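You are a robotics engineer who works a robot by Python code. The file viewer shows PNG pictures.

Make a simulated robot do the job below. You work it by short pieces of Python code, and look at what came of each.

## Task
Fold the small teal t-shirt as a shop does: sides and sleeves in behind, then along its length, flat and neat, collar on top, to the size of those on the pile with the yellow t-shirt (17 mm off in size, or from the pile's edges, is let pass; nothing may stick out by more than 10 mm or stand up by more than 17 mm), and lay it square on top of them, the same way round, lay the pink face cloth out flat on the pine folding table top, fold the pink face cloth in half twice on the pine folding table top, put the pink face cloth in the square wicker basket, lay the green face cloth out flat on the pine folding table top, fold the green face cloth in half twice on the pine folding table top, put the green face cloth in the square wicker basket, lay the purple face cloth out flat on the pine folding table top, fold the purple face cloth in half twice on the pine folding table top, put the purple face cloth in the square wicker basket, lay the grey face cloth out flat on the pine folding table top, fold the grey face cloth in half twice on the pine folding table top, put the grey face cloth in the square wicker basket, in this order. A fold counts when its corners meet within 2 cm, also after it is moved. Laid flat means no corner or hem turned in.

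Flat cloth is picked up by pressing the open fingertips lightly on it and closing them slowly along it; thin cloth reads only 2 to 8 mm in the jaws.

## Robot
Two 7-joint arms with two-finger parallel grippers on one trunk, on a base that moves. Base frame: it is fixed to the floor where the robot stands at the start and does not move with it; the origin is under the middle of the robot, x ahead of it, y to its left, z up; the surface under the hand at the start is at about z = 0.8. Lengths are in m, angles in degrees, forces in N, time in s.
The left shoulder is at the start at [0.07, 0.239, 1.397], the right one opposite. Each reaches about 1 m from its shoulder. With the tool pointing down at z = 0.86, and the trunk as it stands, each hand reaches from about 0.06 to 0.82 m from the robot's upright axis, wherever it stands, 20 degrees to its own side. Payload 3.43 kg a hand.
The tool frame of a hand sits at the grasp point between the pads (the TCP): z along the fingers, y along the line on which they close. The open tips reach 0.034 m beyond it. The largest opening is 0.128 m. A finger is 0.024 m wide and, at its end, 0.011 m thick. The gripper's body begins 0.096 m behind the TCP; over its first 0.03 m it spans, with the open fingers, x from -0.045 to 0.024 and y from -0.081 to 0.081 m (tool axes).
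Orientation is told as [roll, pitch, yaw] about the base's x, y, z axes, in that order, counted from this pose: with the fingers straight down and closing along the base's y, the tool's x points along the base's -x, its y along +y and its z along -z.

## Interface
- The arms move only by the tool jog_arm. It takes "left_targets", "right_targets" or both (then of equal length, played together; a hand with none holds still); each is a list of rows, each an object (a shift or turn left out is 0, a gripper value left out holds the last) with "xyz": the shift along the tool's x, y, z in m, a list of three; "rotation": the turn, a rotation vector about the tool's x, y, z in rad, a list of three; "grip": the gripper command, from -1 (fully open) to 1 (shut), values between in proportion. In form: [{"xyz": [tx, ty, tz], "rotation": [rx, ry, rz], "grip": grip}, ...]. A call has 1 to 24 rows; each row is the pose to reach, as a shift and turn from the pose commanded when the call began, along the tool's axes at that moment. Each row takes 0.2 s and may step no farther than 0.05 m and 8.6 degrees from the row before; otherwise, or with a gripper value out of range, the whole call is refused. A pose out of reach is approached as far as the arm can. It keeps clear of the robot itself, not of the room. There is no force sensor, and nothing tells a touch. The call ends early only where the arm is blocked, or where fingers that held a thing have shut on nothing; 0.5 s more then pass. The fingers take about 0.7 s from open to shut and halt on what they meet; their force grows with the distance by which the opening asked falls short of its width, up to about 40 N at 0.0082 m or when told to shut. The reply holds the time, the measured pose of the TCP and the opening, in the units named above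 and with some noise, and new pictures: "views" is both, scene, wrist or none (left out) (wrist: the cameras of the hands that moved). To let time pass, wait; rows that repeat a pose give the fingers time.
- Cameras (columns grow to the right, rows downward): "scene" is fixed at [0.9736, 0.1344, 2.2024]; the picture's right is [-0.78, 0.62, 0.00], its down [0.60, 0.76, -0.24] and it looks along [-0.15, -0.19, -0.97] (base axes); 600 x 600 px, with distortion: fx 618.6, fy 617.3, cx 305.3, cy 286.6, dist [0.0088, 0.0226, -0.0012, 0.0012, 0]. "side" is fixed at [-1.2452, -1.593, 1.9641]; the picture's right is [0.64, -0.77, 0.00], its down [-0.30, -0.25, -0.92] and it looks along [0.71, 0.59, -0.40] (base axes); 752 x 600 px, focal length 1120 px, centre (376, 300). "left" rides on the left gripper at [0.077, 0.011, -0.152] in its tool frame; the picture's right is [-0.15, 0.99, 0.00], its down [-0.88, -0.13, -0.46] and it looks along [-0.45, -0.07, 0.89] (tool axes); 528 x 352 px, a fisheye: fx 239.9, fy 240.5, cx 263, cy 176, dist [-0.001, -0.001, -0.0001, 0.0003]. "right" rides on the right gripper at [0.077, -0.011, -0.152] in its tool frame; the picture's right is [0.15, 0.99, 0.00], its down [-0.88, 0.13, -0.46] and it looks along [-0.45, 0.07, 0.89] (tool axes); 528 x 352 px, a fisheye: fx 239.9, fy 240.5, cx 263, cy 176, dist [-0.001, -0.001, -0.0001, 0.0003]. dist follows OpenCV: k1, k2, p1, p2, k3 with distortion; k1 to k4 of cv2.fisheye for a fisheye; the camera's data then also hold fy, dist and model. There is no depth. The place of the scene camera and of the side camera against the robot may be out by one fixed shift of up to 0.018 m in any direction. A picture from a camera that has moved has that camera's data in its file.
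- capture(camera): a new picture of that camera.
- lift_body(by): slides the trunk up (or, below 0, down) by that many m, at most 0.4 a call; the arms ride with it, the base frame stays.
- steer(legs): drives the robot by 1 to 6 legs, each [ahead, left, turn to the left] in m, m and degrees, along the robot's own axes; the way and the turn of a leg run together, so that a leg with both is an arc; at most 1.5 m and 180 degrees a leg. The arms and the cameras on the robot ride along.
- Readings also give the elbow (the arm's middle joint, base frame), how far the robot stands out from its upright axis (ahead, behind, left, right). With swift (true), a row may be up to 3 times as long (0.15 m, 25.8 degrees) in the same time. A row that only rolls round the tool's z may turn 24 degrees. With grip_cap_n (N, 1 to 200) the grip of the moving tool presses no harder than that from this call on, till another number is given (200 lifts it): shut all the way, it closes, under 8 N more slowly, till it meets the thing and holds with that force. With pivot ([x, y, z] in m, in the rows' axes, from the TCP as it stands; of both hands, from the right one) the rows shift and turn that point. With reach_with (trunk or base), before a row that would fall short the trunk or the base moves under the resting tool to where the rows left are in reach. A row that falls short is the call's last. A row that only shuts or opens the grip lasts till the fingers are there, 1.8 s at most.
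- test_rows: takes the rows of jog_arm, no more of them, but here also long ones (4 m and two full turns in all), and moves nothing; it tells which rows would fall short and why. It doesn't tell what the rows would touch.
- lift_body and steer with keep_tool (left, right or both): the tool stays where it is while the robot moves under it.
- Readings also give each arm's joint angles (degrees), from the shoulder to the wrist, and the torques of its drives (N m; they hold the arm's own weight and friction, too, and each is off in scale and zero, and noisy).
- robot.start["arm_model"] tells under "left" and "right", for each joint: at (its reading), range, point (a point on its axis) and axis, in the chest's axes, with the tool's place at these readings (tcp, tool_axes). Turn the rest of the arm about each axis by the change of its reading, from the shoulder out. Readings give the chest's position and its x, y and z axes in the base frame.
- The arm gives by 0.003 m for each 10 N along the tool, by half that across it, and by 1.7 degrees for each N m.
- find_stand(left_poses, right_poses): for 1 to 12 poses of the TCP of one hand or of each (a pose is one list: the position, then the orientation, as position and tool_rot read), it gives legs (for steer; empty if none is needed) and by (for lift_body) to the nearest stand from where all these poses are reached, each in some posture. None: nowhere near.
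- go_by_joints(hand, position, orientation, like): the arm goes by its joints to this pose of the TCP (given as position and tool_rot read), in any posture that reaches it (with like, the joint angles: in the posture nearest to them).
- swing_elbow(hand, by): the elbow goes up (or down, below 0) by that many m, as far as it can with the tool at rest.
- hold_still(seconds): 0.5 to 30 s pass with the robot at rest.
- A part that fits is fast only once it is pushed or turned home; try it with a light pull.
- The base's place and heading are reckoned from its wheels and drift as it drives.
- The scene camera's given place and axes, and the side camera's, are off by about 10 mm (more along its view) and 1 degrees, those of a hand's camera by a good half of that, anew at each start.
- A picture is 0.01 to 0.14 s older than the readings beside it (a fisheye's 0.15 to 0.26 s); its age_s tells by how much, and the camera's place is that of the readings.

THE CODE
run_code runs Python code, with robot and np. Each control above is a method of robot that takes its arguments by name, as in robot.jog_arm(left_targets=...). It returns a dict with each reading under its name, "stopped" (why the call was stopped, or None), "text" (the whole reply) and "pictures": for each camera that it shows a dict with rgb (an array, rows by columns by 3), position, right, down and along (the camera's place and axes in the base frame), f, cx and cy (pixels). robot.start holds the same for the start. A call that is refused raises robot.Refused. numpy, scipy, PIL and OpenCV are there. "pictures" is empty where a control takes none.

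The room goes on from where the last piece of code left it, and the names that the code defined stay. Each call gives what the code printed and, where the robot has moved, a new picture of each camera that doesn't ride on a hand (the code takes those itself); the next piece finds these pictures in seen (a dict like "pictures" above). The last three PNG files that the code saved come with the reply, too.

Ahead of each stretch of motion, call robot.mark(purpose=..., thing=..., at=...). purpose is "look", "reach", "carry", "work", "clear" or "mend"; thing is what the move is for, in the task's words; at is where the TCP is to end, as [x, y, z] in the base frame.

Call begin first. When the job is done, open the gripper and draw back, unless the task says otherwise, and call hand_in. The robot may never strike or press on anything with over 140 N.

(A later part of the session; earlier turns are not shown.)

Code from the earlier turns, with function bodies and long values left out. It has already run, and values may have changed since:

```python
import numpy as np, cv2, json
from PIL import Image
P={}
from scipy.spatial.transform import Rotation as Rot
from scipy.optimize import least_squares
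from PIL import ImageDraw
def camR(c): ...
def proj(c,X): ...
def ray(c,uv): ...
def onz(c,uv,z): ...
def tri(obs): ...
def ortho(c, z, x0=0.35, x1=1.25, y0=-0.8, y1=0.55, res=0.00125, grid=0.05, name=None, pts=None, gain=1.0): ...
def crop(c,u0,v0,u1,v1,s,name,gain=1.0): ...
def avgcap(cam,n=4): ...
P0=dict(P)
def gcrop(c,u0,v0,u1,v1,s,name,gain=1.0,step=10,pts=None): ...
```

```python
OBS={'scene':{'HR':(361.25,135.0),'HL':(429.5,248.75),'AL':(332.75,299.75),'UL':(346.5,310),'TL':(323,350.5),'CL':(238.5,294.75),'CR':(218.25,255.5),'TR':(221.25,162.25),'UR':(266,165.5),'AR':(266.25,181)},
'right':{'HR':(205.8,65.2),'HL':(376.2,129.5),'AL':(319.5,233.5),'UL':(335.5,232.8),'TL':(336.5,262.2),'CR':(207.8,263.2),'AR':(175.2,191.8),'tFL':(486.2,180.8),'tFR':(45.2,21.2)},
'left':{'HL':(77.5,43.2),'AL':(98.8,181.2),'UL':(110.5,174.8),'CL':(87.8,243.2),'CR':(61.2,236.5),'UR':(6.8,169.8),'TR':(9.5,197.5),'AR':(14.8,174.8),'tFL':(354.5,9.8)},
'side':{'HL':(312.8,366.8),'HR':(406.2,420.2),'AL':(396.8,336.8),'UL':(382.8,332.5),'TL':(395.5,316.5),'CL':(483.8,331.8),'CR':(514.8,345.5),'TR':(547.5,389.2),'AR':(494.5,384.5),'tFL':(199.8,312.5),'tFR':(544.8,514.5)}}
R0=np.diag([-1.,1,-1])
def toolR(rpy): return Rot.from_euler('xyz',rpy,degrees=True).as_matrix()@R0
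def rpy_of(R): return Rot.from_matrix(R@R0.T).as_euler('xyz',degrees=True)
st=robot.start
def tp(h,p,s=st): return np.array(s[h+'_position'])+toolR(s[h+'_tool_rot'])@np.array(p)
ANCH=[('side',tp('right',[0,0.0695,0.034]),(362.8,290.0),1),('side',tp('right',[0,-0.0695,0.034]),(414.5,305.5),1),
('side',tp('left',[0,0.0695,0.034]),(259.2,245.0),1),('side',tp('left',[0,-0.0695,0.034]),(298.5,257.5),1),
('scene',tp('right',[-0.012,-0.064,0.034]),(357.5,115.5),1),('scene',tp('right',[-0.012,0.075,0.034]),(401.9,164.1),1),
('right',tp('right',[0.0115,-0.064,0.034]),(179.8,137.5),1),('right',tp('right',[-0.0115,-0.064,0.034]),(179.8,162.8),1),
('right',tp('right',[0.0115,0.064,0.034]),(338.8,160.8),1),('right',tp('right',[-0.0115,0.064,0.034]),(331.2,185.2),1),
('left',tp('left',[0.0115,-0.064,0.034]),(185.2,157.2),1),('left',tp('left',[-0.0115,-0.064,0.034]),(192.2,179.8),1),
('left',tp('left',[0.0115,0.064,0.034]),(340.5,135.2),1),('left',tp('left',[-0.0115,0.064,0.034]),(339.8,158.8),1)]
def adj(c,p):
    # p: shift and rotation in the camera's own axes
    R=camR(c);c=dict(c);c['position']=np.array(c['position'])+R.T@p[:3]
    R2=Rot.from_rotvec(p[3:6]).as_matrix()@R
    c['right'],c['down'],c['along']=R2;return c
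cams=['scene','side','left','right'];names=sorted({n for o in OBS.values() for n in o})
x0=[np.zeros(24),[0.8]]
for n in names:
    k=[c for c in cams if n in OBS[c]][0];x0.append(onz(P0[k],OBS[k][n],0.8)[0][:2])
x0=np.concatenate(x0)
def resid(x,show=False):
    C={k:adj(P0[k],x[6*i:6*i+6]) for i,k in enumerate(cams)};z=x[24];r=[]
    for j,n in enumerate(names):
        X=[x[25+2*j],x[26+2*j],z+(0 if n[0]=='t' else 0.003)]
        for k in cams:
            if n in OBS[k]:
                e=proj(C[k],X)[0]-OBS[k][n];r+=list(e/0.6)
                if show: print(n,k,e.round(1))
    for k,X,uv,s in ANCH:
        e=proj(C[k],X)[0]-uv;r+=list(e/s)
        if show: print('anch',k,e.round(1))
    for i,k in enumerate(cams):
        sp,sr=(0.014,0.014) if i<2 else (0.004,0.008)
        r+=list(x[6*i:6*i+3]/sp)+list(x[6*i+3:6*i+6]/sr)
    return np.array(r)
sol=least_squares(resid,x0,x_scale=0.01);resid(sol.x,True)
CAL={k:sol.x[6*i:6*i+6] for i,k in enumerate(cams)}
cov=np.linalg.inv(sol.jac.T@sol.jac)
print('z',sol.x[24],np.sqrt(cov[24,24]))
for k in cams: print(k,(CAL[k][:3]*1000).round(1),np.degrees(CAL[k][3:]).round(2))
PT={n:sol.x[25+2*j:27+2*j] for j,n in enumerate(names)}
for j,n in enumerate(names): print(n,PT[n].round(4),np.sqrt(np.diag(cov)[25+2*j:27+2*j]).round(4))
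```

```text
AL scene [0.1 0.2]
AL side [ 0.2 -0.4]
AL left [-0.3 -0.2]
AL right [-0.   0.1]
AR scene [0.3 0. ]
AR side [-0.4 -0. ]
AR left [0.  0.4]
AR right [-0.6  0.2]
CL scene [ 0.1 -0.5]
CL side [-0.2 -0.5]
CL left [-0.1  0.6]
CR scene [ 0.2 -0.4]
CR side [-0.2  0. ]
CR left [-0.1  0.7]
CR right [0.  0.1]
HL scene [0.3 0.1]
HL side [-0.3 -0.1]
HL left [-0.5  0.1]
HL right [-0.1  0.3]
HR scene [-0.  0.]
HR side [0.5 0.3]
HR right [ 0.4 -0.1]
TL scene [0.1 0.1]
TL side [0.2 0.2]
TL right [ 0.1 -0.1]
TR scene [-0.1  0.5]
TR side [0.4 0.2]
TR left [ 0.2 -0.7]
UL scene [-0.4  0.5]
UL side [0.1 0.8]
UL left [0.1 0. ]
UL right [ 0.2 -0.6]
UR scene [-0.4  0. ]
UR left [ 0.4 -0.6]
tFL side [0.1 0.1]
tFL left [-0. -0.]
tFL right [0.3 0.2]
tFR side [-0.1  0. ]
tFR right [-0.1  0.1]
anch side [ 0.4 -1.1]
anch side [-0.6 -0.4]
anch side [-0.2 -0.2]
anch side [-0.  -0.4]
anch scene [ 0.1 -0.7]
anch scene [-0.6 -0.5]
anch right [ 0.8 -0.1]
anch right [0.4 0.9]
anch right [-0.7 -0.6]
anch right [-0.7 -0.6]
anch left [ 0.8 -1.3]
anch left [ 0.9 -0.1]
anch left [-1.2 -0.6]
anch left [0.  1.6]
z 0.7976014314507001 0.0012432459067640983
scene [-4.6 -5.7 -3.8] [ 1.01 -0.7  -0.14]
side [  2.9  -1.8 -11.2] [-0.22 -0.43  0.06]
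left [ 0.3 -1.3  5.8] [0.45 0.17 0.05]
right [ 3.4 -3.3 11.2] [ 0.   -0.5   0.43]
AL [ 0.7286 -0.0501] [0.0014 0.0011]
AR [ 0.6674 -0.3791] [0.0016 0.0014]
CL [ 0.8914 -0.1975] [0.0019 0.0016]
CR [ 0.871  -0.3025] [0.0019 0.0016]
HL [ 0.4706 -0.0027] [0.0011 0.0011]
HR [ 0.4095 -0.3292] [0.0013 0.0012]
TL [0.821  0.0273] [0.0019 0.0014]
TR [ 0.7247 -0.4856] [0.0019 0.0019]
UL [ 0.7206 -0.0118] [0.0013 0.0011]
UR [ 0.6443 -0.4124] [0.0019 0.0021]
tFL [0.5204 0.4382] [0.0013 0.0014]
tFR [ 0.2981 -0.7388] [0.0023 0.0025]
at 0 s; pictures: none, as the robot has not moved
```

```python
ZT=0.798
TH=np.radians(-10.65)
EU=np.array([np.cos(TH),np.sin(TH),0]);EV=np.array([-np.sin(TH),np.cos(TH),0]);EZ=np.array([0,0,1.])
RT=np.stack([EU,EV,EZ],1)
def W(u,v,h=0.0): return EU*u+EV*v+EZ*(ZT+h)
def T(X):
    X=np.asarray(X,float)
    if X.shape[-1]==2: X=np.concatenate([X,np.full(X.shape[:-1]+(1,),ZT)],-1)
    return X@RT-np.array([0,0,ZT])
def cap(cam,n=1): return adj(avgcap(cam,n),CAL[cam])
def tortho(c,h,u0,u1,v0,v1,res,name=None,grid=0.05,pts=None,gain=1.2,lines=None,gamma=1.0):
    us=np.arange(u1,u0,-res);vs=np.arange(v1,v0,-res)
    V,U=np.meshgrid(vs,us)
    X=U.reshape(-1,1)*EU+V.reshape(-1,1)*EV+EZ*(ZT+h)
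    uv=proj(c,X).astype(np.float32)
    im=cv2.remap(c['rgb'],uv[:,0].reshape(U.shape),uv[:,1].reshape(U.shape),cv2.INTER_CUBIC)
    im=np.clip(255*(im.astype(float)*gain/255)**gamma,0,255).astype(np.uint8)
    if name is None: return im
    I=Image.fromarray(im).convert('RGBA');ov=Image.new('RGBA',I.size,(0,0,0,0));D=ImageDraw.Draw(ov)
    if grid:
        for x in np.arange(np.ceil(u0/grid)*grid,u1,grid):
            r=(u1-x)/res;D.line([(0,r),(I.size[0],r)],fill=(255,255,255,50));D.text((2,r-11),'%.2f'%x,fill=(255,255,0,255))
        for y in np.arange(np.ceil(v0/grid)*grid,v1,grid):
            r=(v1-y)/res;D.line([(r,0),(r,I.size[1])],fill=(255,255,255,50));D.text((r+2,2),'%.2f'%y,fill=(255,255,0,255))
    if pts is not None:
        for p in pts:
            a=(v1-p[1])/res;b=(u1-p[0])/res;D.ellipse([a-3,b-3,a+3,b+3],outline=(255,0,0,255))
    if lines is not None:
        for L in lines: D.line([((v1-p[1])/res,(u1-p[0])/res) for p in L],fill=(255,0,0,160))
    Image.alpha_composite(I,ov).convert('RGB').save(name)
    return im
C0={k:adj(P0[k],CAL[k]) for k in cams}
for n in names: print(n,T(PT[n]).round(4))
# pile corners
for nm,obs in {'Y near-left':[('scene',(346,124)),('side',(427,408.5)),('right',(179.5,76.5))],
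 'Y near-right':[('scene',(311,60.5)),('side',(486,445)),('right',(92,52.5))],
 'Y far-right':[('scene',(247.5,86.5)),('side',(550.5,419.5)),('right',(80,141))],
 'Y far-left':[('scene',(282,151.5)),('side',(487,385))],
 'collar near':[('scene',(293,60)),('side',(511,446)),('right',(81,70))],
 'collar far':[('scene',(255.5,77)),('side',(546,431)),('right',(74.5,121))],
 'R near-left':[('scene',(346.5,132)),('side',(423.5,416)),('right',(188,77))],
 'R near-right':[('scene',(316.5,67)),('side',(481,459)),('right',(102,48))]}.items():
    X,e=tri([(C0[k],uv) for k,uv in obs]);print(nm,T(X).round(4),np.round(e,4))
tortho(C0['scene'],0.0,0.35,1.2,-0.75,0.6,0.00125,'a.png')
tortho(C0['scene'],0.035,0.40,0.72,-0.6,-0.2,0.0005,'b.png',grid=0.02)
tortho(C0['right'],0.035,0.40,0.72,-0.6,-0.2,0.0005,'c.png',grid=0.02)
```

```text
AL [0.7254 0.0854 0.    ]
AR [ 0.7259 -0.2493  0.    ]
CL [ 0.9125 -0.0293  0.    ]
CR [ 0.9119 -0.1363  0.    ]
HL [0.463  0.0843 0.    ]
HR [ 0.4633 -0.2479  0.    ]
TL [0.8019 0.1785 0.    ]
TR [ 0.8019 -0.3433  0.    ]
UL [0.7103 0.1216 0.    ]
UR [ 0.7094 -0.2862  0.    ]
tFL [0.4305 0.5268 0.    ]
tFR [ 0.4295 -0.671   0.    ]
Y near-left [ 0.4916 -0.2788  0.0341] [0.0009 0.001  0.0014]
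Y near-right [ 0.4833 -0.4669  0.0341] [0.0039 0.0027 0.0014]
Y far-right [ 0.6603 -0.4761  0.0349] [0.003  0.0016 0.0033]
Y far-left [ 0.6638 -0.286   0.0365] [0.0003 0.0003]
collar near [ 0.5221 -0.494   0.0285] [0.0016 0.0015 0.0027]
collar far [ 0.6262 -0.4965  0.0279] [0.0014 0.0018 0.001 ]
R near-left [ 0.4923 -0.2694  0.0115] [0.0021 0.001  0.0022]
R near-right [ 0.4728 -0.4634  0.0055] [0.0005 0.0016 0.0017]
at 0 s; pictures: a.png, b.png, c.png
```

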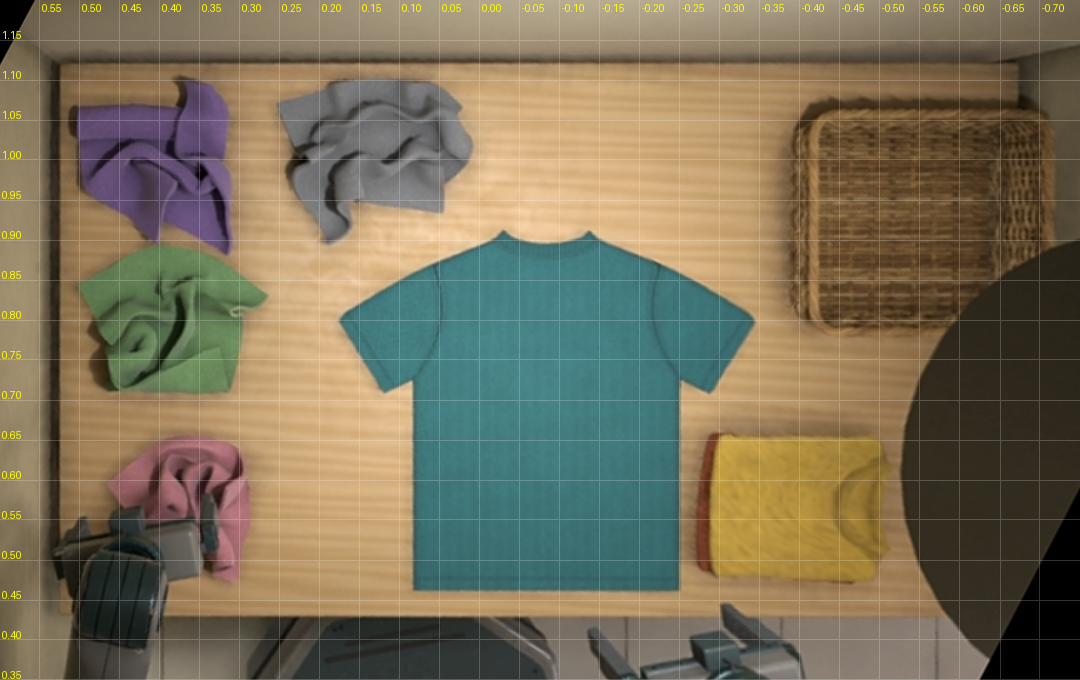

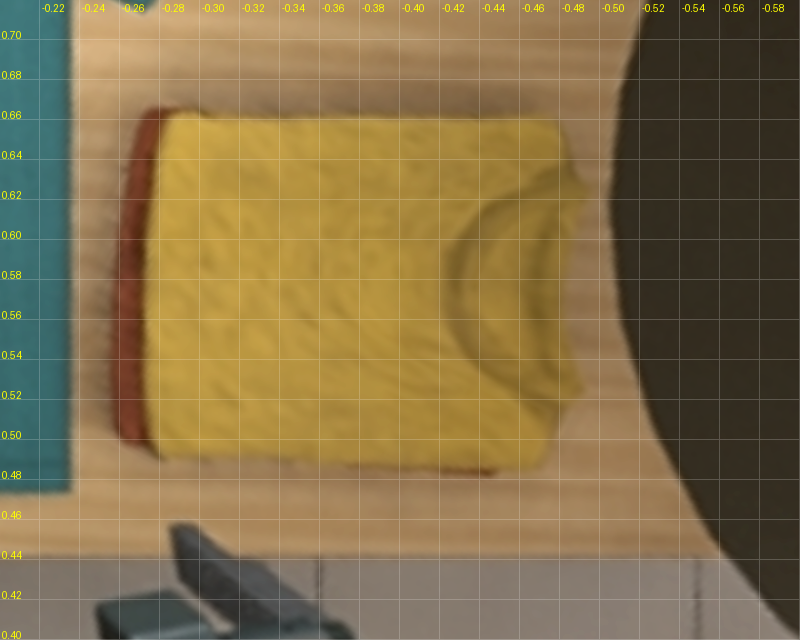

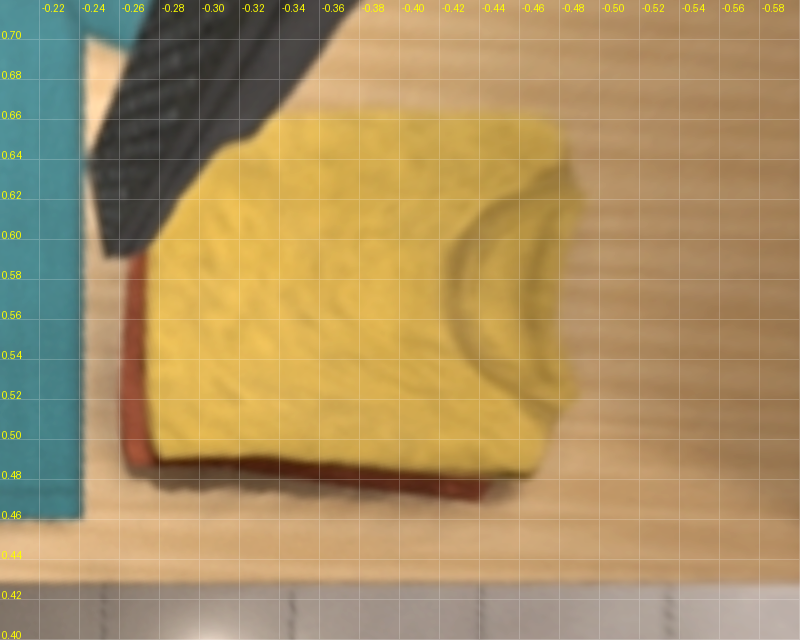

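```python
def onv(c,uv,v):
    d=ray(c,uv)[0];p=c['position'];t=(v-p@EV)/(d@EV);return T(p+t*d)
def onu(c,uv,u):
    d=ray(c,uv)[0];p=c['position'];t=(u-p@EU)/(d@EU);return T(p+t*d)
print('left wall foot', T(onz(C0['right'],[(402,56),(385,112),(508,67)],0.0)))
print('left wall baseboard top', T(onz(C0['right'],[(408,67),(515,90)],0.09)))
print('side: corner foot',T(onz(C0['side'],[(400,488),(250,565),(185,595)],0.0)))
for uv in [(65,100),(70,20),(403,100)]: print('side wall edge',uv,onv(C0['side'],uv,0.545))
for uv in [(560,450),(590,50),(620,450),(660,50),(640,370),(685,50)]: print('right wall',uv,onv(C0['side'],uv,-0.68).round(3),onv(C0['side'],uv,-0.78).round(3))
print('base',T(onz(C0['scene'],[(416,190),(470,290),(530,287),(472,136)],0.25)))
Image.fromarray(np.clip(P0['side']['rgb']*1.4,0,255).astype(np.uint8)).resize((1504,1200),Image.LANCZOS).save('a.png')
gcrop(P0['scene'],40,30,240,210,5,'b.png',1.6,10)
```

```text
left wall foot [[ 0.07391205  0.51997565 -0.798     ]
 [ 0.40944953  0.56017215 -0.798     ]
 [-0.44568877  1.46254457 -0.798     ]]
left wall baseboard top [[ 0.13399744  0.52731824 -0.708     ]
 [-0.29968613  1.52853581 -0.708     ]]
side: corner foot [[ 1.10989362  0.49982179 -0.798     ]
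 [ 0.50960657  0.46954469 -0.798     ]
 [ 0.29440038  0.47098522 -0.798     ]]
side wall edge (65, 100) [0.13024061 0.545      0.59777405]
side wall edge (70, 20) [0.16156032 0.545      0.77079236]
side wall edge (403, 100) [1.14011318 0.545      0.45150281]
right wall (560, 450) [ 0.448 -0.68   0.134] [ 0.325 -0.78   0.226]
right wall (590, 50) [ 0.444 -0.68   0.85 ] [ 0.322 -0.78   0.878]
right wall (620, 450) [ 0.627 -0.68   0.066] [ 0.488 -0.78   0.165]
right wall (660, 50) [ 0.623 -0.68   0.829] [ 0.485 -0.78   0.859]
right wall (640, 370) [ 0.663 -0.68   0.226] [ 0.522 -0.78   0.31 ]
right wall (685, 50) [ 0.693 -0.68   0.821] [ 0.549 -0.78   0.852]
base [[ 0.21424875 -0.20220552 -0.548     ]
 [ 0.2344637   0.17916671 -0.548     ]
 [ 0.05697571  0.26220554 -0.548     ]
 [-0.05607611 -0.28287371 -0.548     ]]
at 0 s; pictures: a.png, b.png
```

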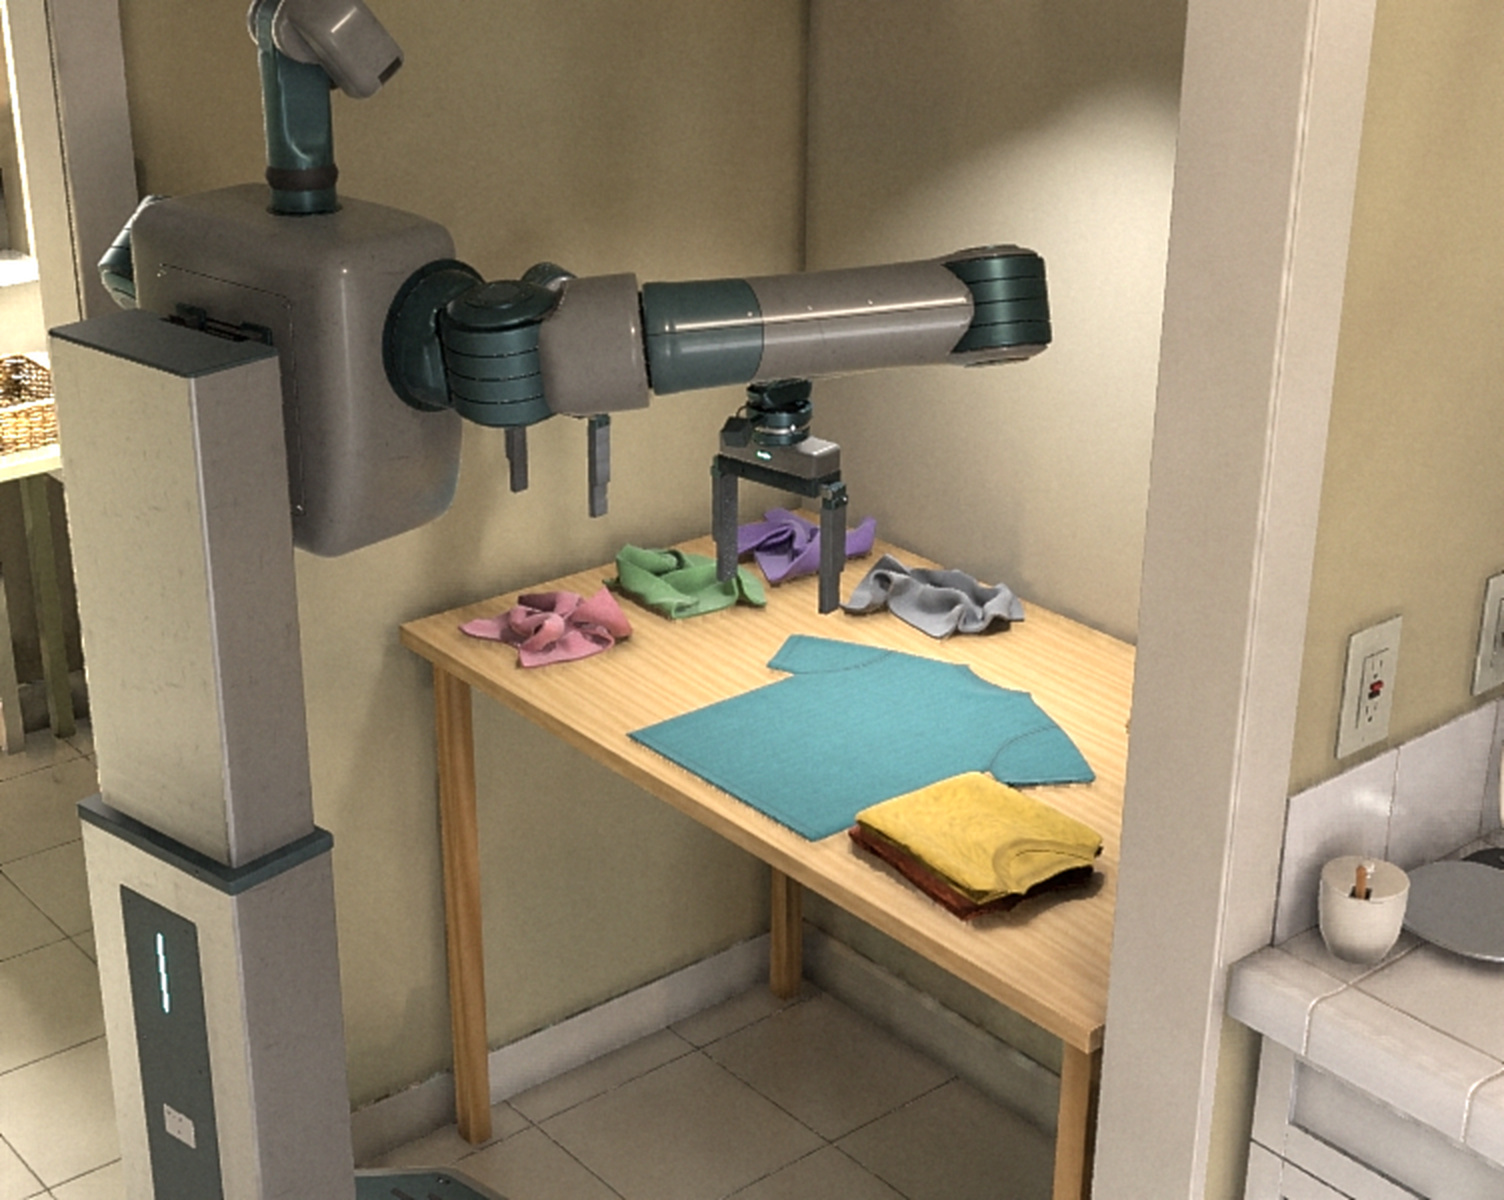

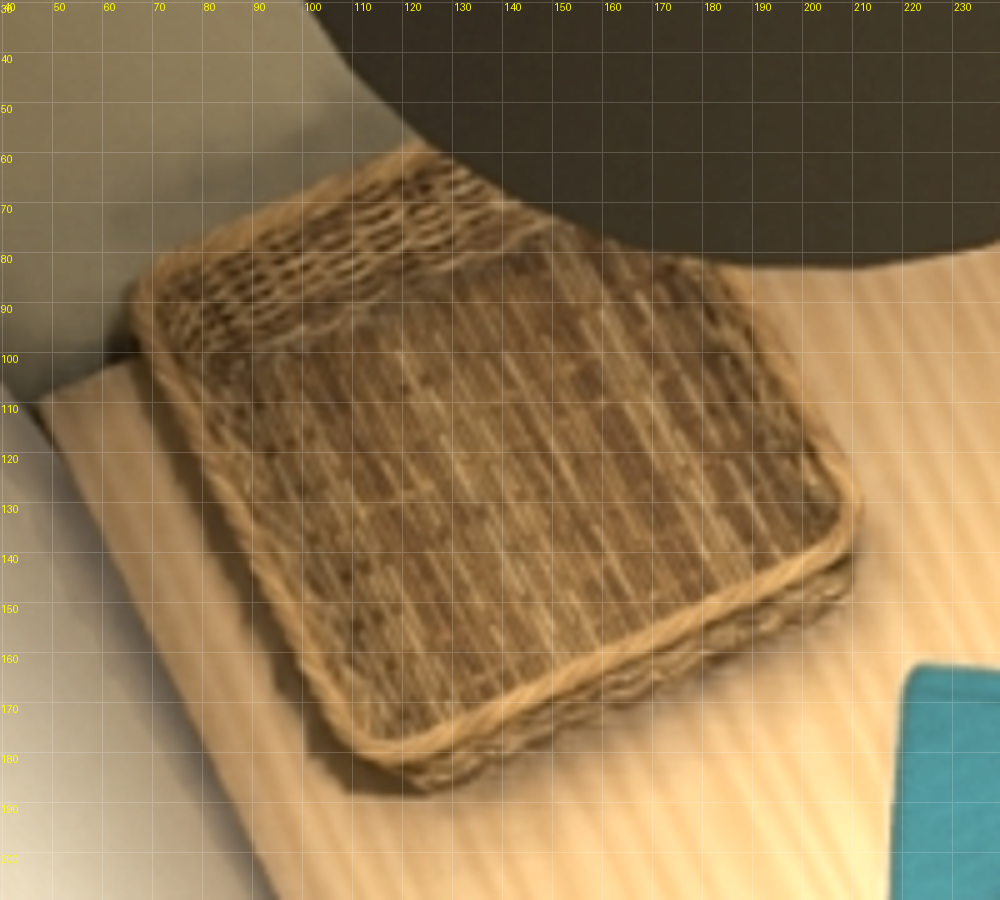

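```python
AM=robot.start['arm_model']
def fk(h,q):
    m=AM[h];R=np.eye(3);t=np.zeros(3);pts=[];axs=[]
    for i in range(7):
        a=np.array(m['axis'][i]);a=a/np.linalg.norm(a);p=np.array(m['point'][i])
        pts.append(R@p+t);axs.append(R@a)
        Ri=Rot.from_rotvec(a*np.radians(q[i]-m['at'][i])).as_matrix()
        t=R@(p-Ri@p)+t;R=R@Ri
    A=np.array(m['tool_axes']).T
    u,s,vt=np.linalg.svd(A);A=u@vt
    return R@np.array(m['tcp'])+t,R@A,np.array(pts),np.array(axs)
def chest(s): return np.array(s['chest position']),np.array(s['chest axes']).T
cp,cR=chest(st)
for h in ['left','right']:
    p,R,pts,_=fk(h,st[h+'_joint angles']);print(h,cp+cR@p,rpy_of(cR@R),cp+cR@pts[3])
def Rt(yaw=0,tu=0,tv=0):
    # tool rotation in table axes: yaw about z, then lean about u (tips toward +v if >0), then about v (tips toward -u if >0)
    return RT@Rot.from_euler('zxy',[yaw,tu,tv],degrees=True).as_matrix()@R0
def ik(h,p,R,q0,cp,cR,it=60):
    q=np.array(q0,float);rg=np.array(AM[h]['range']);pl=cR.T@(p-cp);Rl=cR.T@R
    for _ in range(it):
        pp,RR,pts,axs=fk(h,q)
        e=np.concatenate([pl-pp,0.3*Rot.from_matrix(Rl@RR.T).as_rotvec()])
        if np.linalg.norm(e)<2e-4: break
        J=np.concatenate([np.cross(axs,pp-pts).T,0.3*axs.T])
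        w=np.ones(7)
        for _2 in range(3):
            Jw=J*w;dq=w*(Jw.T@np.linalg.solve(Jw@Jw.T+1e-4*np.eye(6),e))
            bad=((q+np.degrees(dq)<rg[:,0])|(q+np.degrees(dq)>rg[:,1]))&(w>0)&((q<rg[:,0]+0.5)|(q>rg[:,1]-0.5))
            if not bad.any(): break
            w[bad]=0
        dq=np.degrees(dq);dq*=min(1,10/(np.abs(dq).max()+1e-9))
        q=np.clip(q+dq,rg[:,0],rg[:,1])
    return q,np.linalg.norm(e),cp+cR@fk(h,q)[2][3]
rng=np.random.default_rng(0)
def family(h,p,R,cp,cR,n=25):
    out=[]
    for _ in range(n):
        q0=np.array([rng.uniform(10,120),rng.uniform(0,80),rng.uniform(-140,10),rng.uniform(40,130),rng.uniform(0,110),rng.uniform(-110,-40),rng.uniform(-60,120)])
        q,e,el=ik(h,p,R,q0,cp,cR)
        if e<1e-3: out.append((T(el),q))
    out.sort(key=lambda o:o[0][2]);return out
for ur in [0.13,0.19]:
  cpp=W(ur+0.006,-0.06,1.3966-ZT);print('stand',ur)
  for h,u,v in [('right',0.48,0.07),('right',0.48,-0.06),('right',0.80,-0.33),('right',0.8,0.0),('right',0.575,-0.3),('right',0.92,-0.5),('left',0.8,0.16),('left',0.8,-0.15),('left',0.48,-0.235),('left',0.48,0.32),('left',0.9,0.32)]:
    f=family(h,W(u,v,0.04),Rt(),cpp,RT,12)
    print(h,u,v,[ (o[0].round(2).tolist(),int(o[1][5])) for o in (f[:1]+f[len(f)//2:len(f)//2+1]+f[-1:])])
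r=robot.test_rows(right_targets=[{'xyz':[-0.05,0.1,0.1]}]);print(r['text'])
```

```text
left [0.65941232 0.28612146 1.00155308] [-0.09081873 -0.1591162   0.09773366] [0.36000157 0.39205735 1.11913225]
right [ 0.46534248 -0.2272045   1.07530205] [-0.05886547 -0.10480702  0.07447994] [ 0.38224042 -0.53289673  1.42931292]
stand 0.13
right 0.48 0.07 [([0.2, -0.11, 0.21], -106), ([0.51, -0.27, 0.3], -89), ([0.59, -0.19, 0.46], -58)]
right 0.48 -0.06 [([0.29, -0.33, 0.18], -111), ([0.44, -0.39, 0.25], -98), ([0.6, -0.33, 0.44], -64)]
right 0.8 -0.33 [([0.47, -0.41, 0.29], -93), ([0.51, -0.48, 0.37], -76), ([0.56, -0.48, 0.46], -57)]
right 0.8 0.0 [([0.53, -0.19, 0.35], -82), ([0.56, -0.22, 0.39], -73), ([0.59, -0.21, 0.44], -61)]
right 0.575 -0.3 [([0.3, -0.49, 0.23], -102), ([0.48, -0.58, 0.43], -65), ([0.54, -0.55, 0.5], -51)]
right 0.92 -0.5 []
left 0.8 0.16 [([0.49, 0.29, 0.3], -90), ([0.55, 0.34, 0.41], -68), ([0.58, 0.33, 0.47], -55)]
left 0.8 -0.15 [([0.51, 0.0, 0.36], -81), ([0.55, 0.05, 0.39], -73), ([0.57, 0.05, 0.42], -64)]
left 0.48 -0.235 [([0.39, 0.09, 0.22], -104), ([0.5, 0.1, 0.3], -90), ([0.58, 0.03, 0.46], -58)]
left 0.48 0.32 [([0.19, 0.5, 0.31], -88), ([0.28, 0.56, 0.41], -70), ([0.36, 0.56, 0.48], -55)]
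left 0.9 0.32 []
stand 0.19
right 0.48 0.07 [([0.4, -0.25, 0.19], -109), ([0.55, -0.26, 0.28], -93), ([0.6, -0.24, 0.35], -81)]
right 0.48 -0.06 [([0.38, -0.37, 0.19], -109), ([0.48, -0.4, 0.24], -100), ([0.64, -0.33, 0.41], -70)]
right 0.8 -0.33 [([0.48, -0.42, 0.25], -99), ([0.53, -0.52, 0.35], -80), ([0.61, -0.52, 0.49], -51)]
right 0.8 0.0 [([0.53, -0.21, 0.28], -94), ([0.62, -0.27, 0.37], -76), ([0.66, -0.26, 0.45], -59)]
right 0.575 -0.3 [([0.33, -0.53, 0.25], -99), ([0.41, -0.59, 0.32], -87), ([0.56, -0.58, 0.46], -59)]
right 0.92 -0.5 [([0.61, -0.44, 0.39], -75), ([0.61, -0.46, 0.41], -68), ([0.62, -0.46, 0.42], -63)]
left 0.8 0.16 [([0.49, 0.3, 0.26], -97), ([0.59, 0.39, 0.41], -67), ([0.64, 0.36, 0.5], -49)]
left 0.8 -0.15 [([0.55, 0.08, 0.3], -90), ([0.59, 0.11, 0.34], -83), ([0.65, 0.11, 0.43], -63)]
left 0.48 -0.235 [([0.26, 0.01, 0.21], -107), ([0.53, 0.1, 0.27], -94), ([0.59, 0.08, 0.35], -80)]
left 0.48 0.32 [([0.16, 0.42, 0.26], -97), ([0.35, 0.57, 0.46], -61), ([0.46, 0.55, 0.52], -48)]
left 0.9 0.32 [([0.57, 0.3, 0.32], -87), ([0.59, 0.37, 0.4], -70), ([0.61, 0.37, 0.45], -58)]
every row is in reach
at 0 s; pictures: scene, side
```

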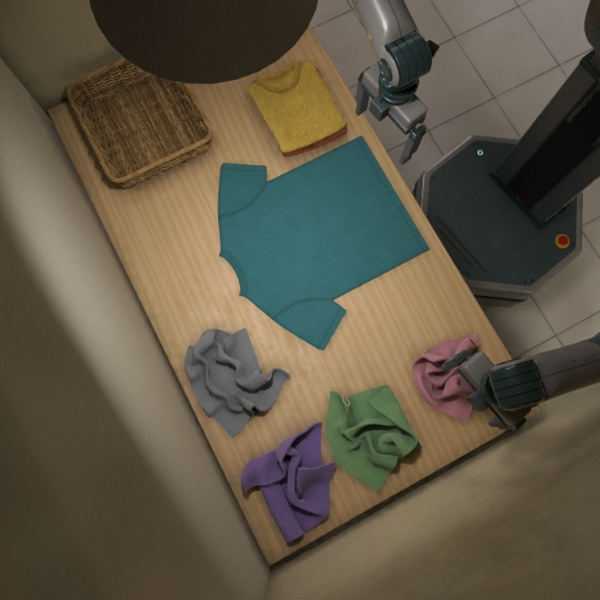

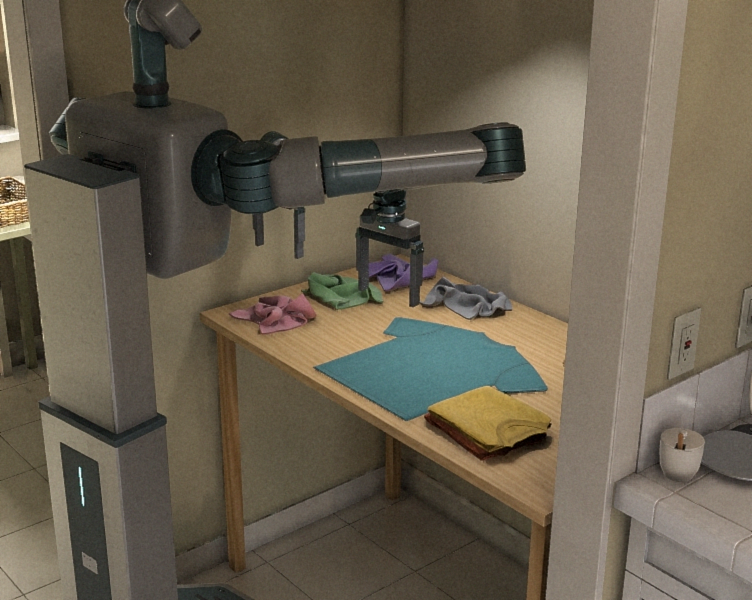

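```python
S=dict(robot.start);CMD={};GW={'left':0.128,'right':0.128}
OFF=np.zeros(3)   # told base frame minus true frame (x,y,yaw), from wheel drift
def Moff():
    R=Rot.from_euler('z',OFF[2]).as_matrix();return R,np.array([OFF[0],OFF[1],0])
def told2true(p,Rm=None):
    R,t=Moff();q=R.T@(np.asarray(p,float)-t);return q if Rm is None else (q,R.T@Rm)
def true2told(p):
    R,t=Moff();return R@np.asarray(p,float)+t
def meas(h,s=None):
    s=s or S;return told2true(s[h+'_position'],toolR(s[h+'_tool_rot']))
def sync(hs=('left','right')):
    for h in hs: CMD[h]=meas(h)
def upd(r):
    for k,v in r.items():
        if k!='pictures': S[k]=v
def status():
    for h in ['left','right']:
        p,R=meas(h);e=Rot.from_matrix(RT.T@R@R0.T).as_euler('zxy',degrees=True)
        print(h,'tcp',T(p).round(4),'err',((p-CMD[h][0])@RT*1000).round(1),'ori',e.round(1),'w',S[h+'_width'],'elbow',T(told2true(S[h+'_elbow'])).round(2),'q',np.round(S[h+'_joint angles']).astype(int).tolist())
    print('t',S['time_s'],'stopped',S['stopped'],'chest z',S['chest position'][2])
def cap(cam,n=1):
    c=adj(avgcap(cam,n),CAL[cam])
    if cam in('left','right'):
        R,t=Moff();c['position']=told2true(c['position'])
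        for k in('right','down','along'): c[k]=R.T@c[k]
    return c
def w2g(w): return float(np.clip(1-2*w/0.128,-1,1))
def rows_of(h,poses):
    p0,Rc=CMD[h]
    return [{'xyz':(Rc.T@(p-p0)).tolist(),'rotation':Rot.from_matrix(Rc.T@R).as_rotvec().tolist(),'grip':w2g(w)} for p,R,w in poses]
def play(L=None,R=None,test=False,**kw):
    seq={h:s for h,s in(('left',L),('right',R)) if s}
    n=max(len(s) for s in seq.values())
    seq={h:list(s)+[s[-1]]*(n-len(s)) for h,s in seq.items()}
    if test:
        idx=np.unique(np.linspace(0,n-1,min(n,24)).round().astype(int))
        r=robot.test_rows(**{h+'_targets':rows_of(h,[s[i] for i in idx]) for h,s in seq.items()});print('test',n,'rows:',r['text']);return r
    k=-(-n//24);b=np.linspace(0,n,k+1).round().astype(int)
    for i,j in zip(b[:-1],b[1:]):
        r=robot.jog_arm(**{h+'_targets':rows_of(h,s[i:j]) for h,s in seq.items()},views='none',**kw);upd(r)
        if r['stopped']:
            print('STOPPED',r['text']);sync(tuple(seq));return r
        for h,s in seq.items(): CMD[h]=(s[j-1][0].copy(),s[j-1][1].copy());GW[h]=s[j-1][2]
    return r
def cur(h): return (CMD[h][0],CMD[h][1],GW[h])
def lerp(a,b,t):
    return (a[0]+(b[0]-a[0])*t,a[1]@Rot.from_rotvec(t*Rot.from_matrix(a[1].T@b[1]).as_rotvec()).as_matrix(),a[2]+(b[2]-a[2])*t)
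def dist(a,b,step,ang): return max(np.linalg.norm(a[0]-b[0])/step,np.degrees(Rot.from_matrix(a[1].T@b[1]).magnitude())/ang)
def line(a,b,n): return [lerp(a,b,(i+1)/n) for i in range(n)]
def chaikin(w,k=3):
    for _ in range(k):
        if len(w)<3: break
        o=[w[0]]
        for i in range(len(w)-1):
            if i>0: o.append(lerp(w[i],w[i+1],0.25))
            if i<len(w)-2: o.append(lerp(w[i],w[i+1],0.75))
        w=o+[w[-1]]
    return w
def paths(ws,step=0.04,ang=7.0,smooth=3,ease=True,nmin=1):
    # ws: list of way-point lists of equal length, sampled together
    ws=[chaikin(list(w),smooth) for w in ws];m=len(ws[0])
    d=np.array([max(max(dist(w[i],w[i+1],step,ang) for w in ws),1e-6) for i in range(m-1)]);s=np.concatenate([[0],np.cumsum(d)])
    n=max(nmin,int(np.ceil(s[-1]+(1 if ease and s[-1]>1.5 else 0))))
    wt=np.ones(n)
    if ease and n>2: wt[0]=wt[-1]=0.5
    ts=np.cumsum(wt)/wt.sum()*s[-1];out=[[] for _ in ws]
    for t in ts:
        i=min(np.searchsorted(s,t-1e-9)-1,m-2);i=max(i,0);f=np.clip((t-s[i])/d[i],0,1)
        for o,w in zip(out,ws): o.append(lerp(w[i],w[i+1],f))
    return out
def path(w,**k): return paths([w],**k)[0]
def tip(u,v,h,R,w,y=0.0):
    # pose whose fingertip point (0,y,0.034 in tool axes) is at table place u,v,h
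    return (W(u,v,h)-R@np.array([0,y,0.034]),R,w)
def mark(purpose,thing,pose): robot.mark(purpose=purpose,thing=thing,at=true2told(pose[0] if isinstance(pose,tuple) else pose).round(3).tolist())
sync()
goal=W(0.18,-0.04);x,y,hd=S['robot x, y, heading']
# arc leg: chord d, turn a  -> body-frame way
a=np.radians(-10.65-hd);d=Rot.from_euler('z',-hd,degrees=True).apply([goal[0]-x,goal[1]-y,0])
way=Rot.from_euler('z',-a/2).apply(d)*(a/2)/np.sin(a/2)
print(goal,way,np.degrees(a))
mark('reach','small teal t-shirt',W(0.80,0.16,0.2))
r=robot.steer(legs=[[float(way[0]),float(way[1]),float(np.degrees(a))]]);upd(r);sync();print(r['text']);status()
```

```text
[ 0.16950704 -0.07257661  0.798     ] [ 0.17532768 -0.05348655  0.        ] -10.55
time_s: 2.6
left_position: [0.8741, 0.0937, 0.9986]
left_tool_rot: [0.0, 0.1, -10.2]
left_width: 0.1279
left_joint angles: [42.0, 22.7, -25.0, 84.9, 36.8, -114.9, 23.1]
left_joint torques: [34.53, 2.52, 5.71, 2.65, 0.19, 0.0, 0.03]
left_elbow: [0.595, 0.252, 1.119]
right_position: [0.5919, -0.3773, 1.0734]
right_tool_rot: [0.0, 0.1, -10.3]
right_width: 0.1279
right_joint angles: [98.6, 47.1, -116.8, 127.7, 81.9, -70.3, 80.7]
right_joint torques: [20.45, -1.6, 8.12, 1.52, -0.02, 0.05, 0.12]
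right_elbow: [0.451, -0.662, 1.429]
trunk travel left (down, up): [-0.877, 0.063]
robot x, y, heading: [0.1703, -0.0713, -10.3]
stands out: [0.72, 0.3, 0.47, 0.61]
chest position: [0.1759, -0.0705, 1.3966]
chest axes: [[0.9839, -0.1789, -0.0036], [0.1789, 0.9839, 0.0001], [0.0036, -0.0007, 1.0]]
left tcp [0.8417 0.2536 0.2006] err [0. 0. 0.] ori [ 0.4 -0.   0.1] w 0.1279 elbow [0.54 0.36 0.32] q [42, 23, -25, 85, 37, -115, 23]
right tcp [ 0.6514 -0.2614  0.2754] err [0. 0. 0.] ori [ 0.3 -0.   0.1] w 0.1279 elbow [ 0.57 -0.57  0.63] q [99, 47, -117, 128, 82, -70, 81]
t 2.6 stopped None chest z 1.3966
at 3 s; pictures: scene, side
```

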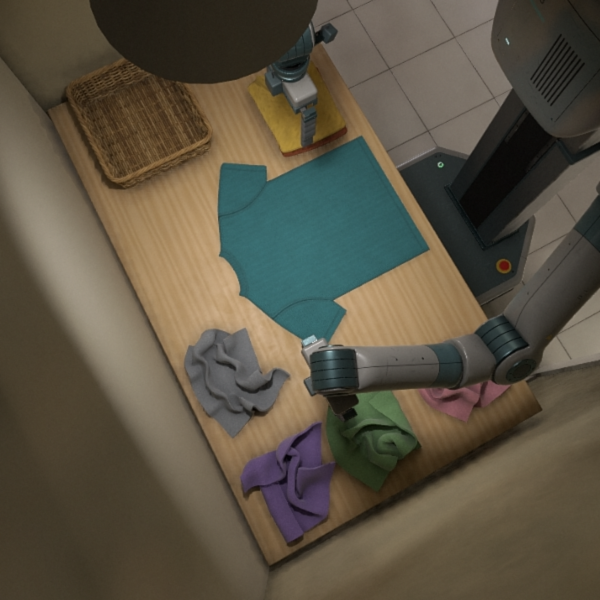

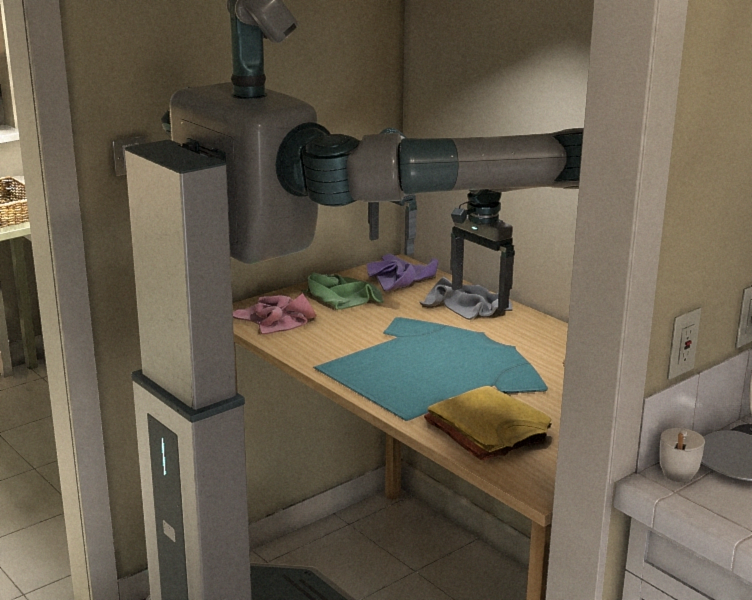

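```python
C1={k:cap(k,3) for k in cams}
print('switch',onv(C1['side'],(126,157),0.545))
PTS=[T(PT[n]) for n in names]
tortho(C1['right'],0.003,0.40,1.15,-0.7,0.3,0.001,'a.png',pts=PTS)
tortho(C1['left'],0.003,0.40,1.15,-0.4,0.6,0.001,'b.png',pts=PTS)
Image.fromarray(np.vstack([C1['left']['rgb'],C1['right']['rgb']])).resize((1056,1408),Image.BICUBIC).save('c.png')
```

```text
switch [0.26774735 0.545      0.44145271]
at 3 s; pictures: a.png, b.png, c.png
```

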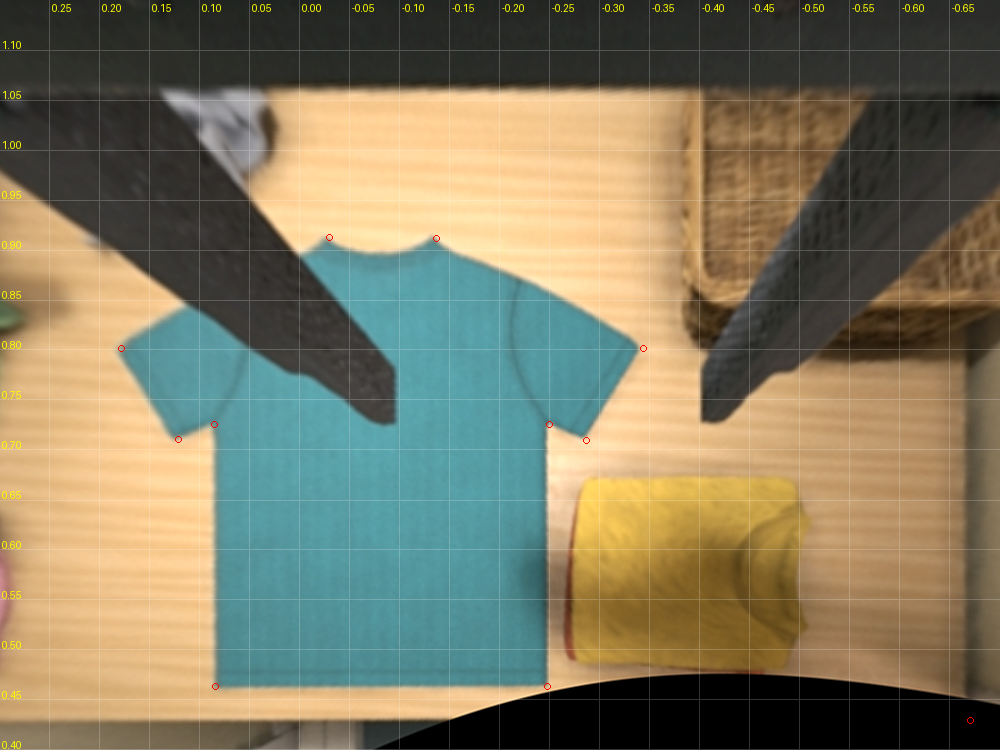

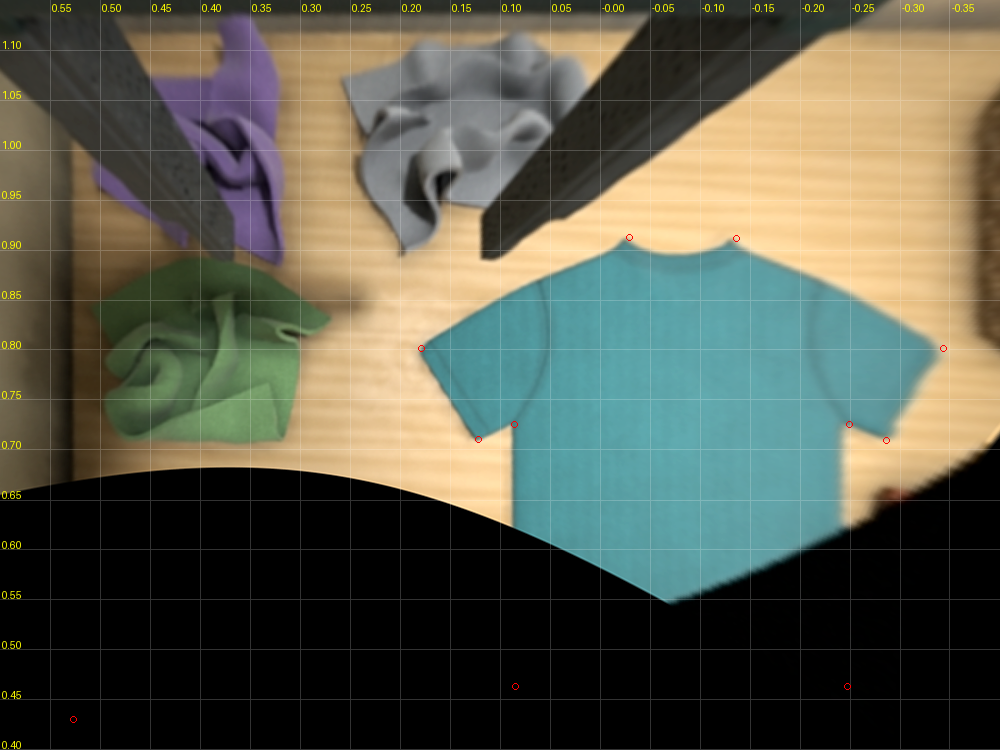

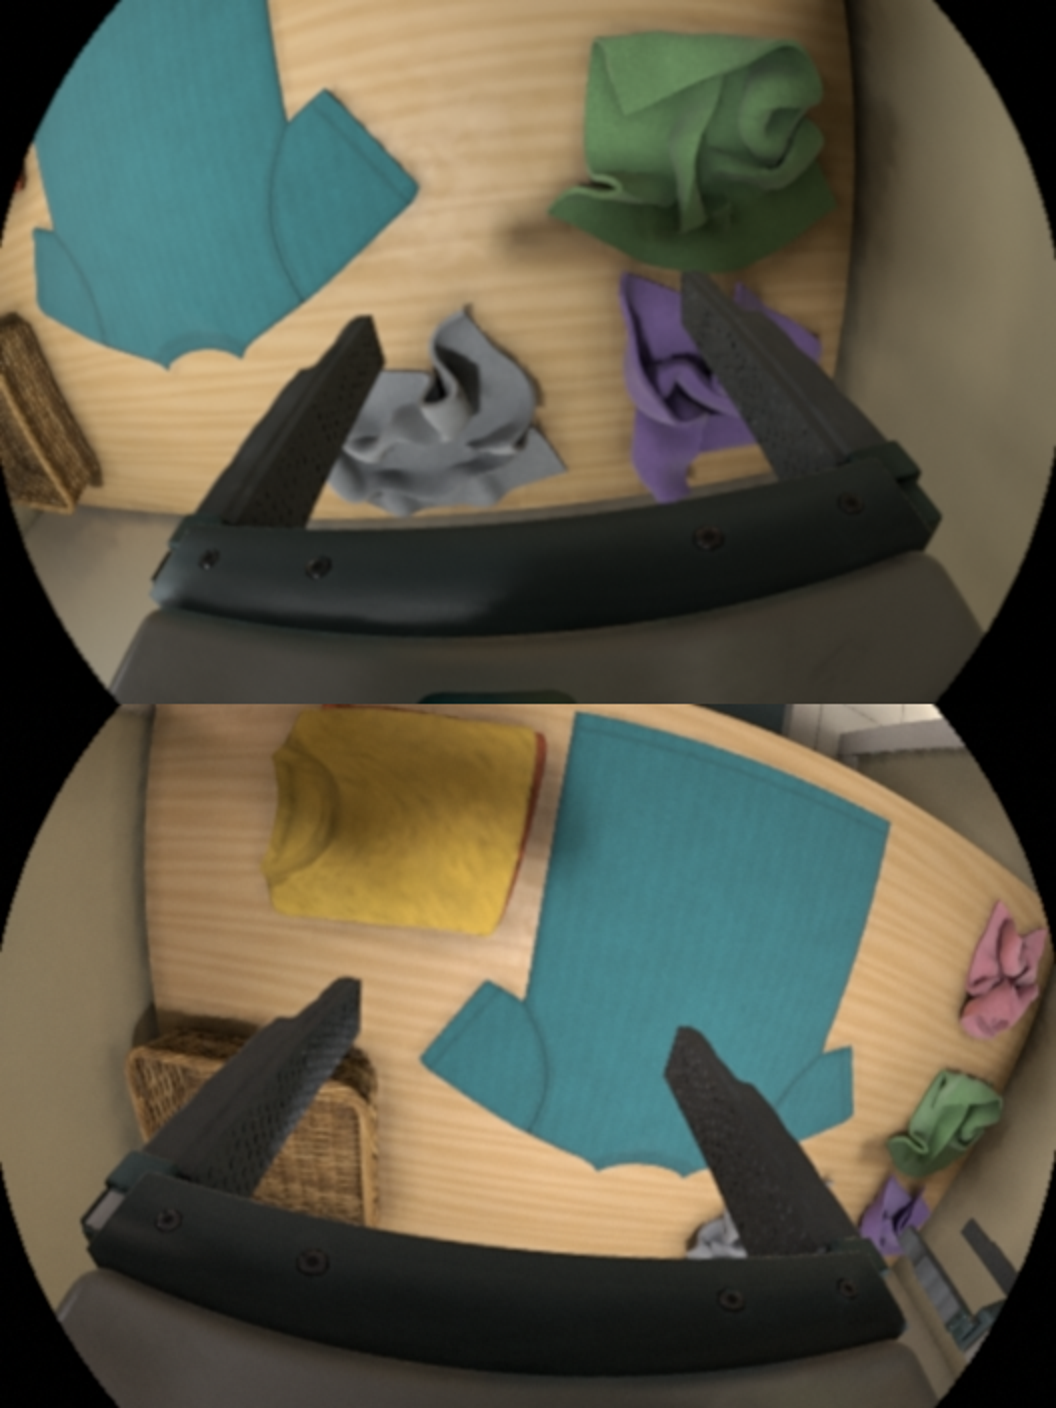

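```python
V0=Rt()
gl=tip(0.796,0.153,0.02,V0,0.034);gr=tip(0.478,0.065,0.02,V0,0.032)
L,R=paths([[cur('left'),tip(0.796,0.153,0.07,V0,0.034),gl],[cur('right'),tip(0.478,0.065,0.10,V0,0.032),gr]])
r=play(L,R,test=True)
if 'every row' in r['text']:
    mark('reach','small teal t-shirt',gl);play(L,R);status()
def handpics(name='h.png',hs=('left','right'),n=1,gain=1.15):
    global HC
    HC={h:cap(h,n) for h in hs}
    im=np.vstack([HC[h]['rgb'] for h in hs]);im=np.clip(im*gain,0,255).astype(np.uint8)
    Image.fromarray(im).resize((1056,704*len(hs)),Image.BICUBIC).save(name)
handpics(n=2)
tortho(HC['right'],0.003,0.40,0.60,-0.05,0.17,0.0004,'a.png',pts=PTS,grid=0.02)
tortho(HC['left'],0.003,0.68,0.90,0.03,0.26,0.0004,'b.png',pts=PTS,grid=0.02)
```

```text
test 13 rows: every row is in reach
left tcp [0.7954 0.1526 0.0555] err [-0.6 -0.4  1.5] ori [ 0.3 -0.2  0.1] w 0.0331 elbow [0.51 0.34 0.29] q [37, 22, -47, 82, 41, -95, 38]
right tcp [0.4775 0.0657 0.0544] err [-0.5  0.7  0.4] ori [ 0.1  0.  -0.1] w 0.031 elbow [ 0.63 -0.21  0.41] q [66, -5, -121, 108, 56, -73, 125]
t 6.7 stopped None chest z 1.3965
at 7 s; pictures: scene, side, h.png, a.png, b.png
```

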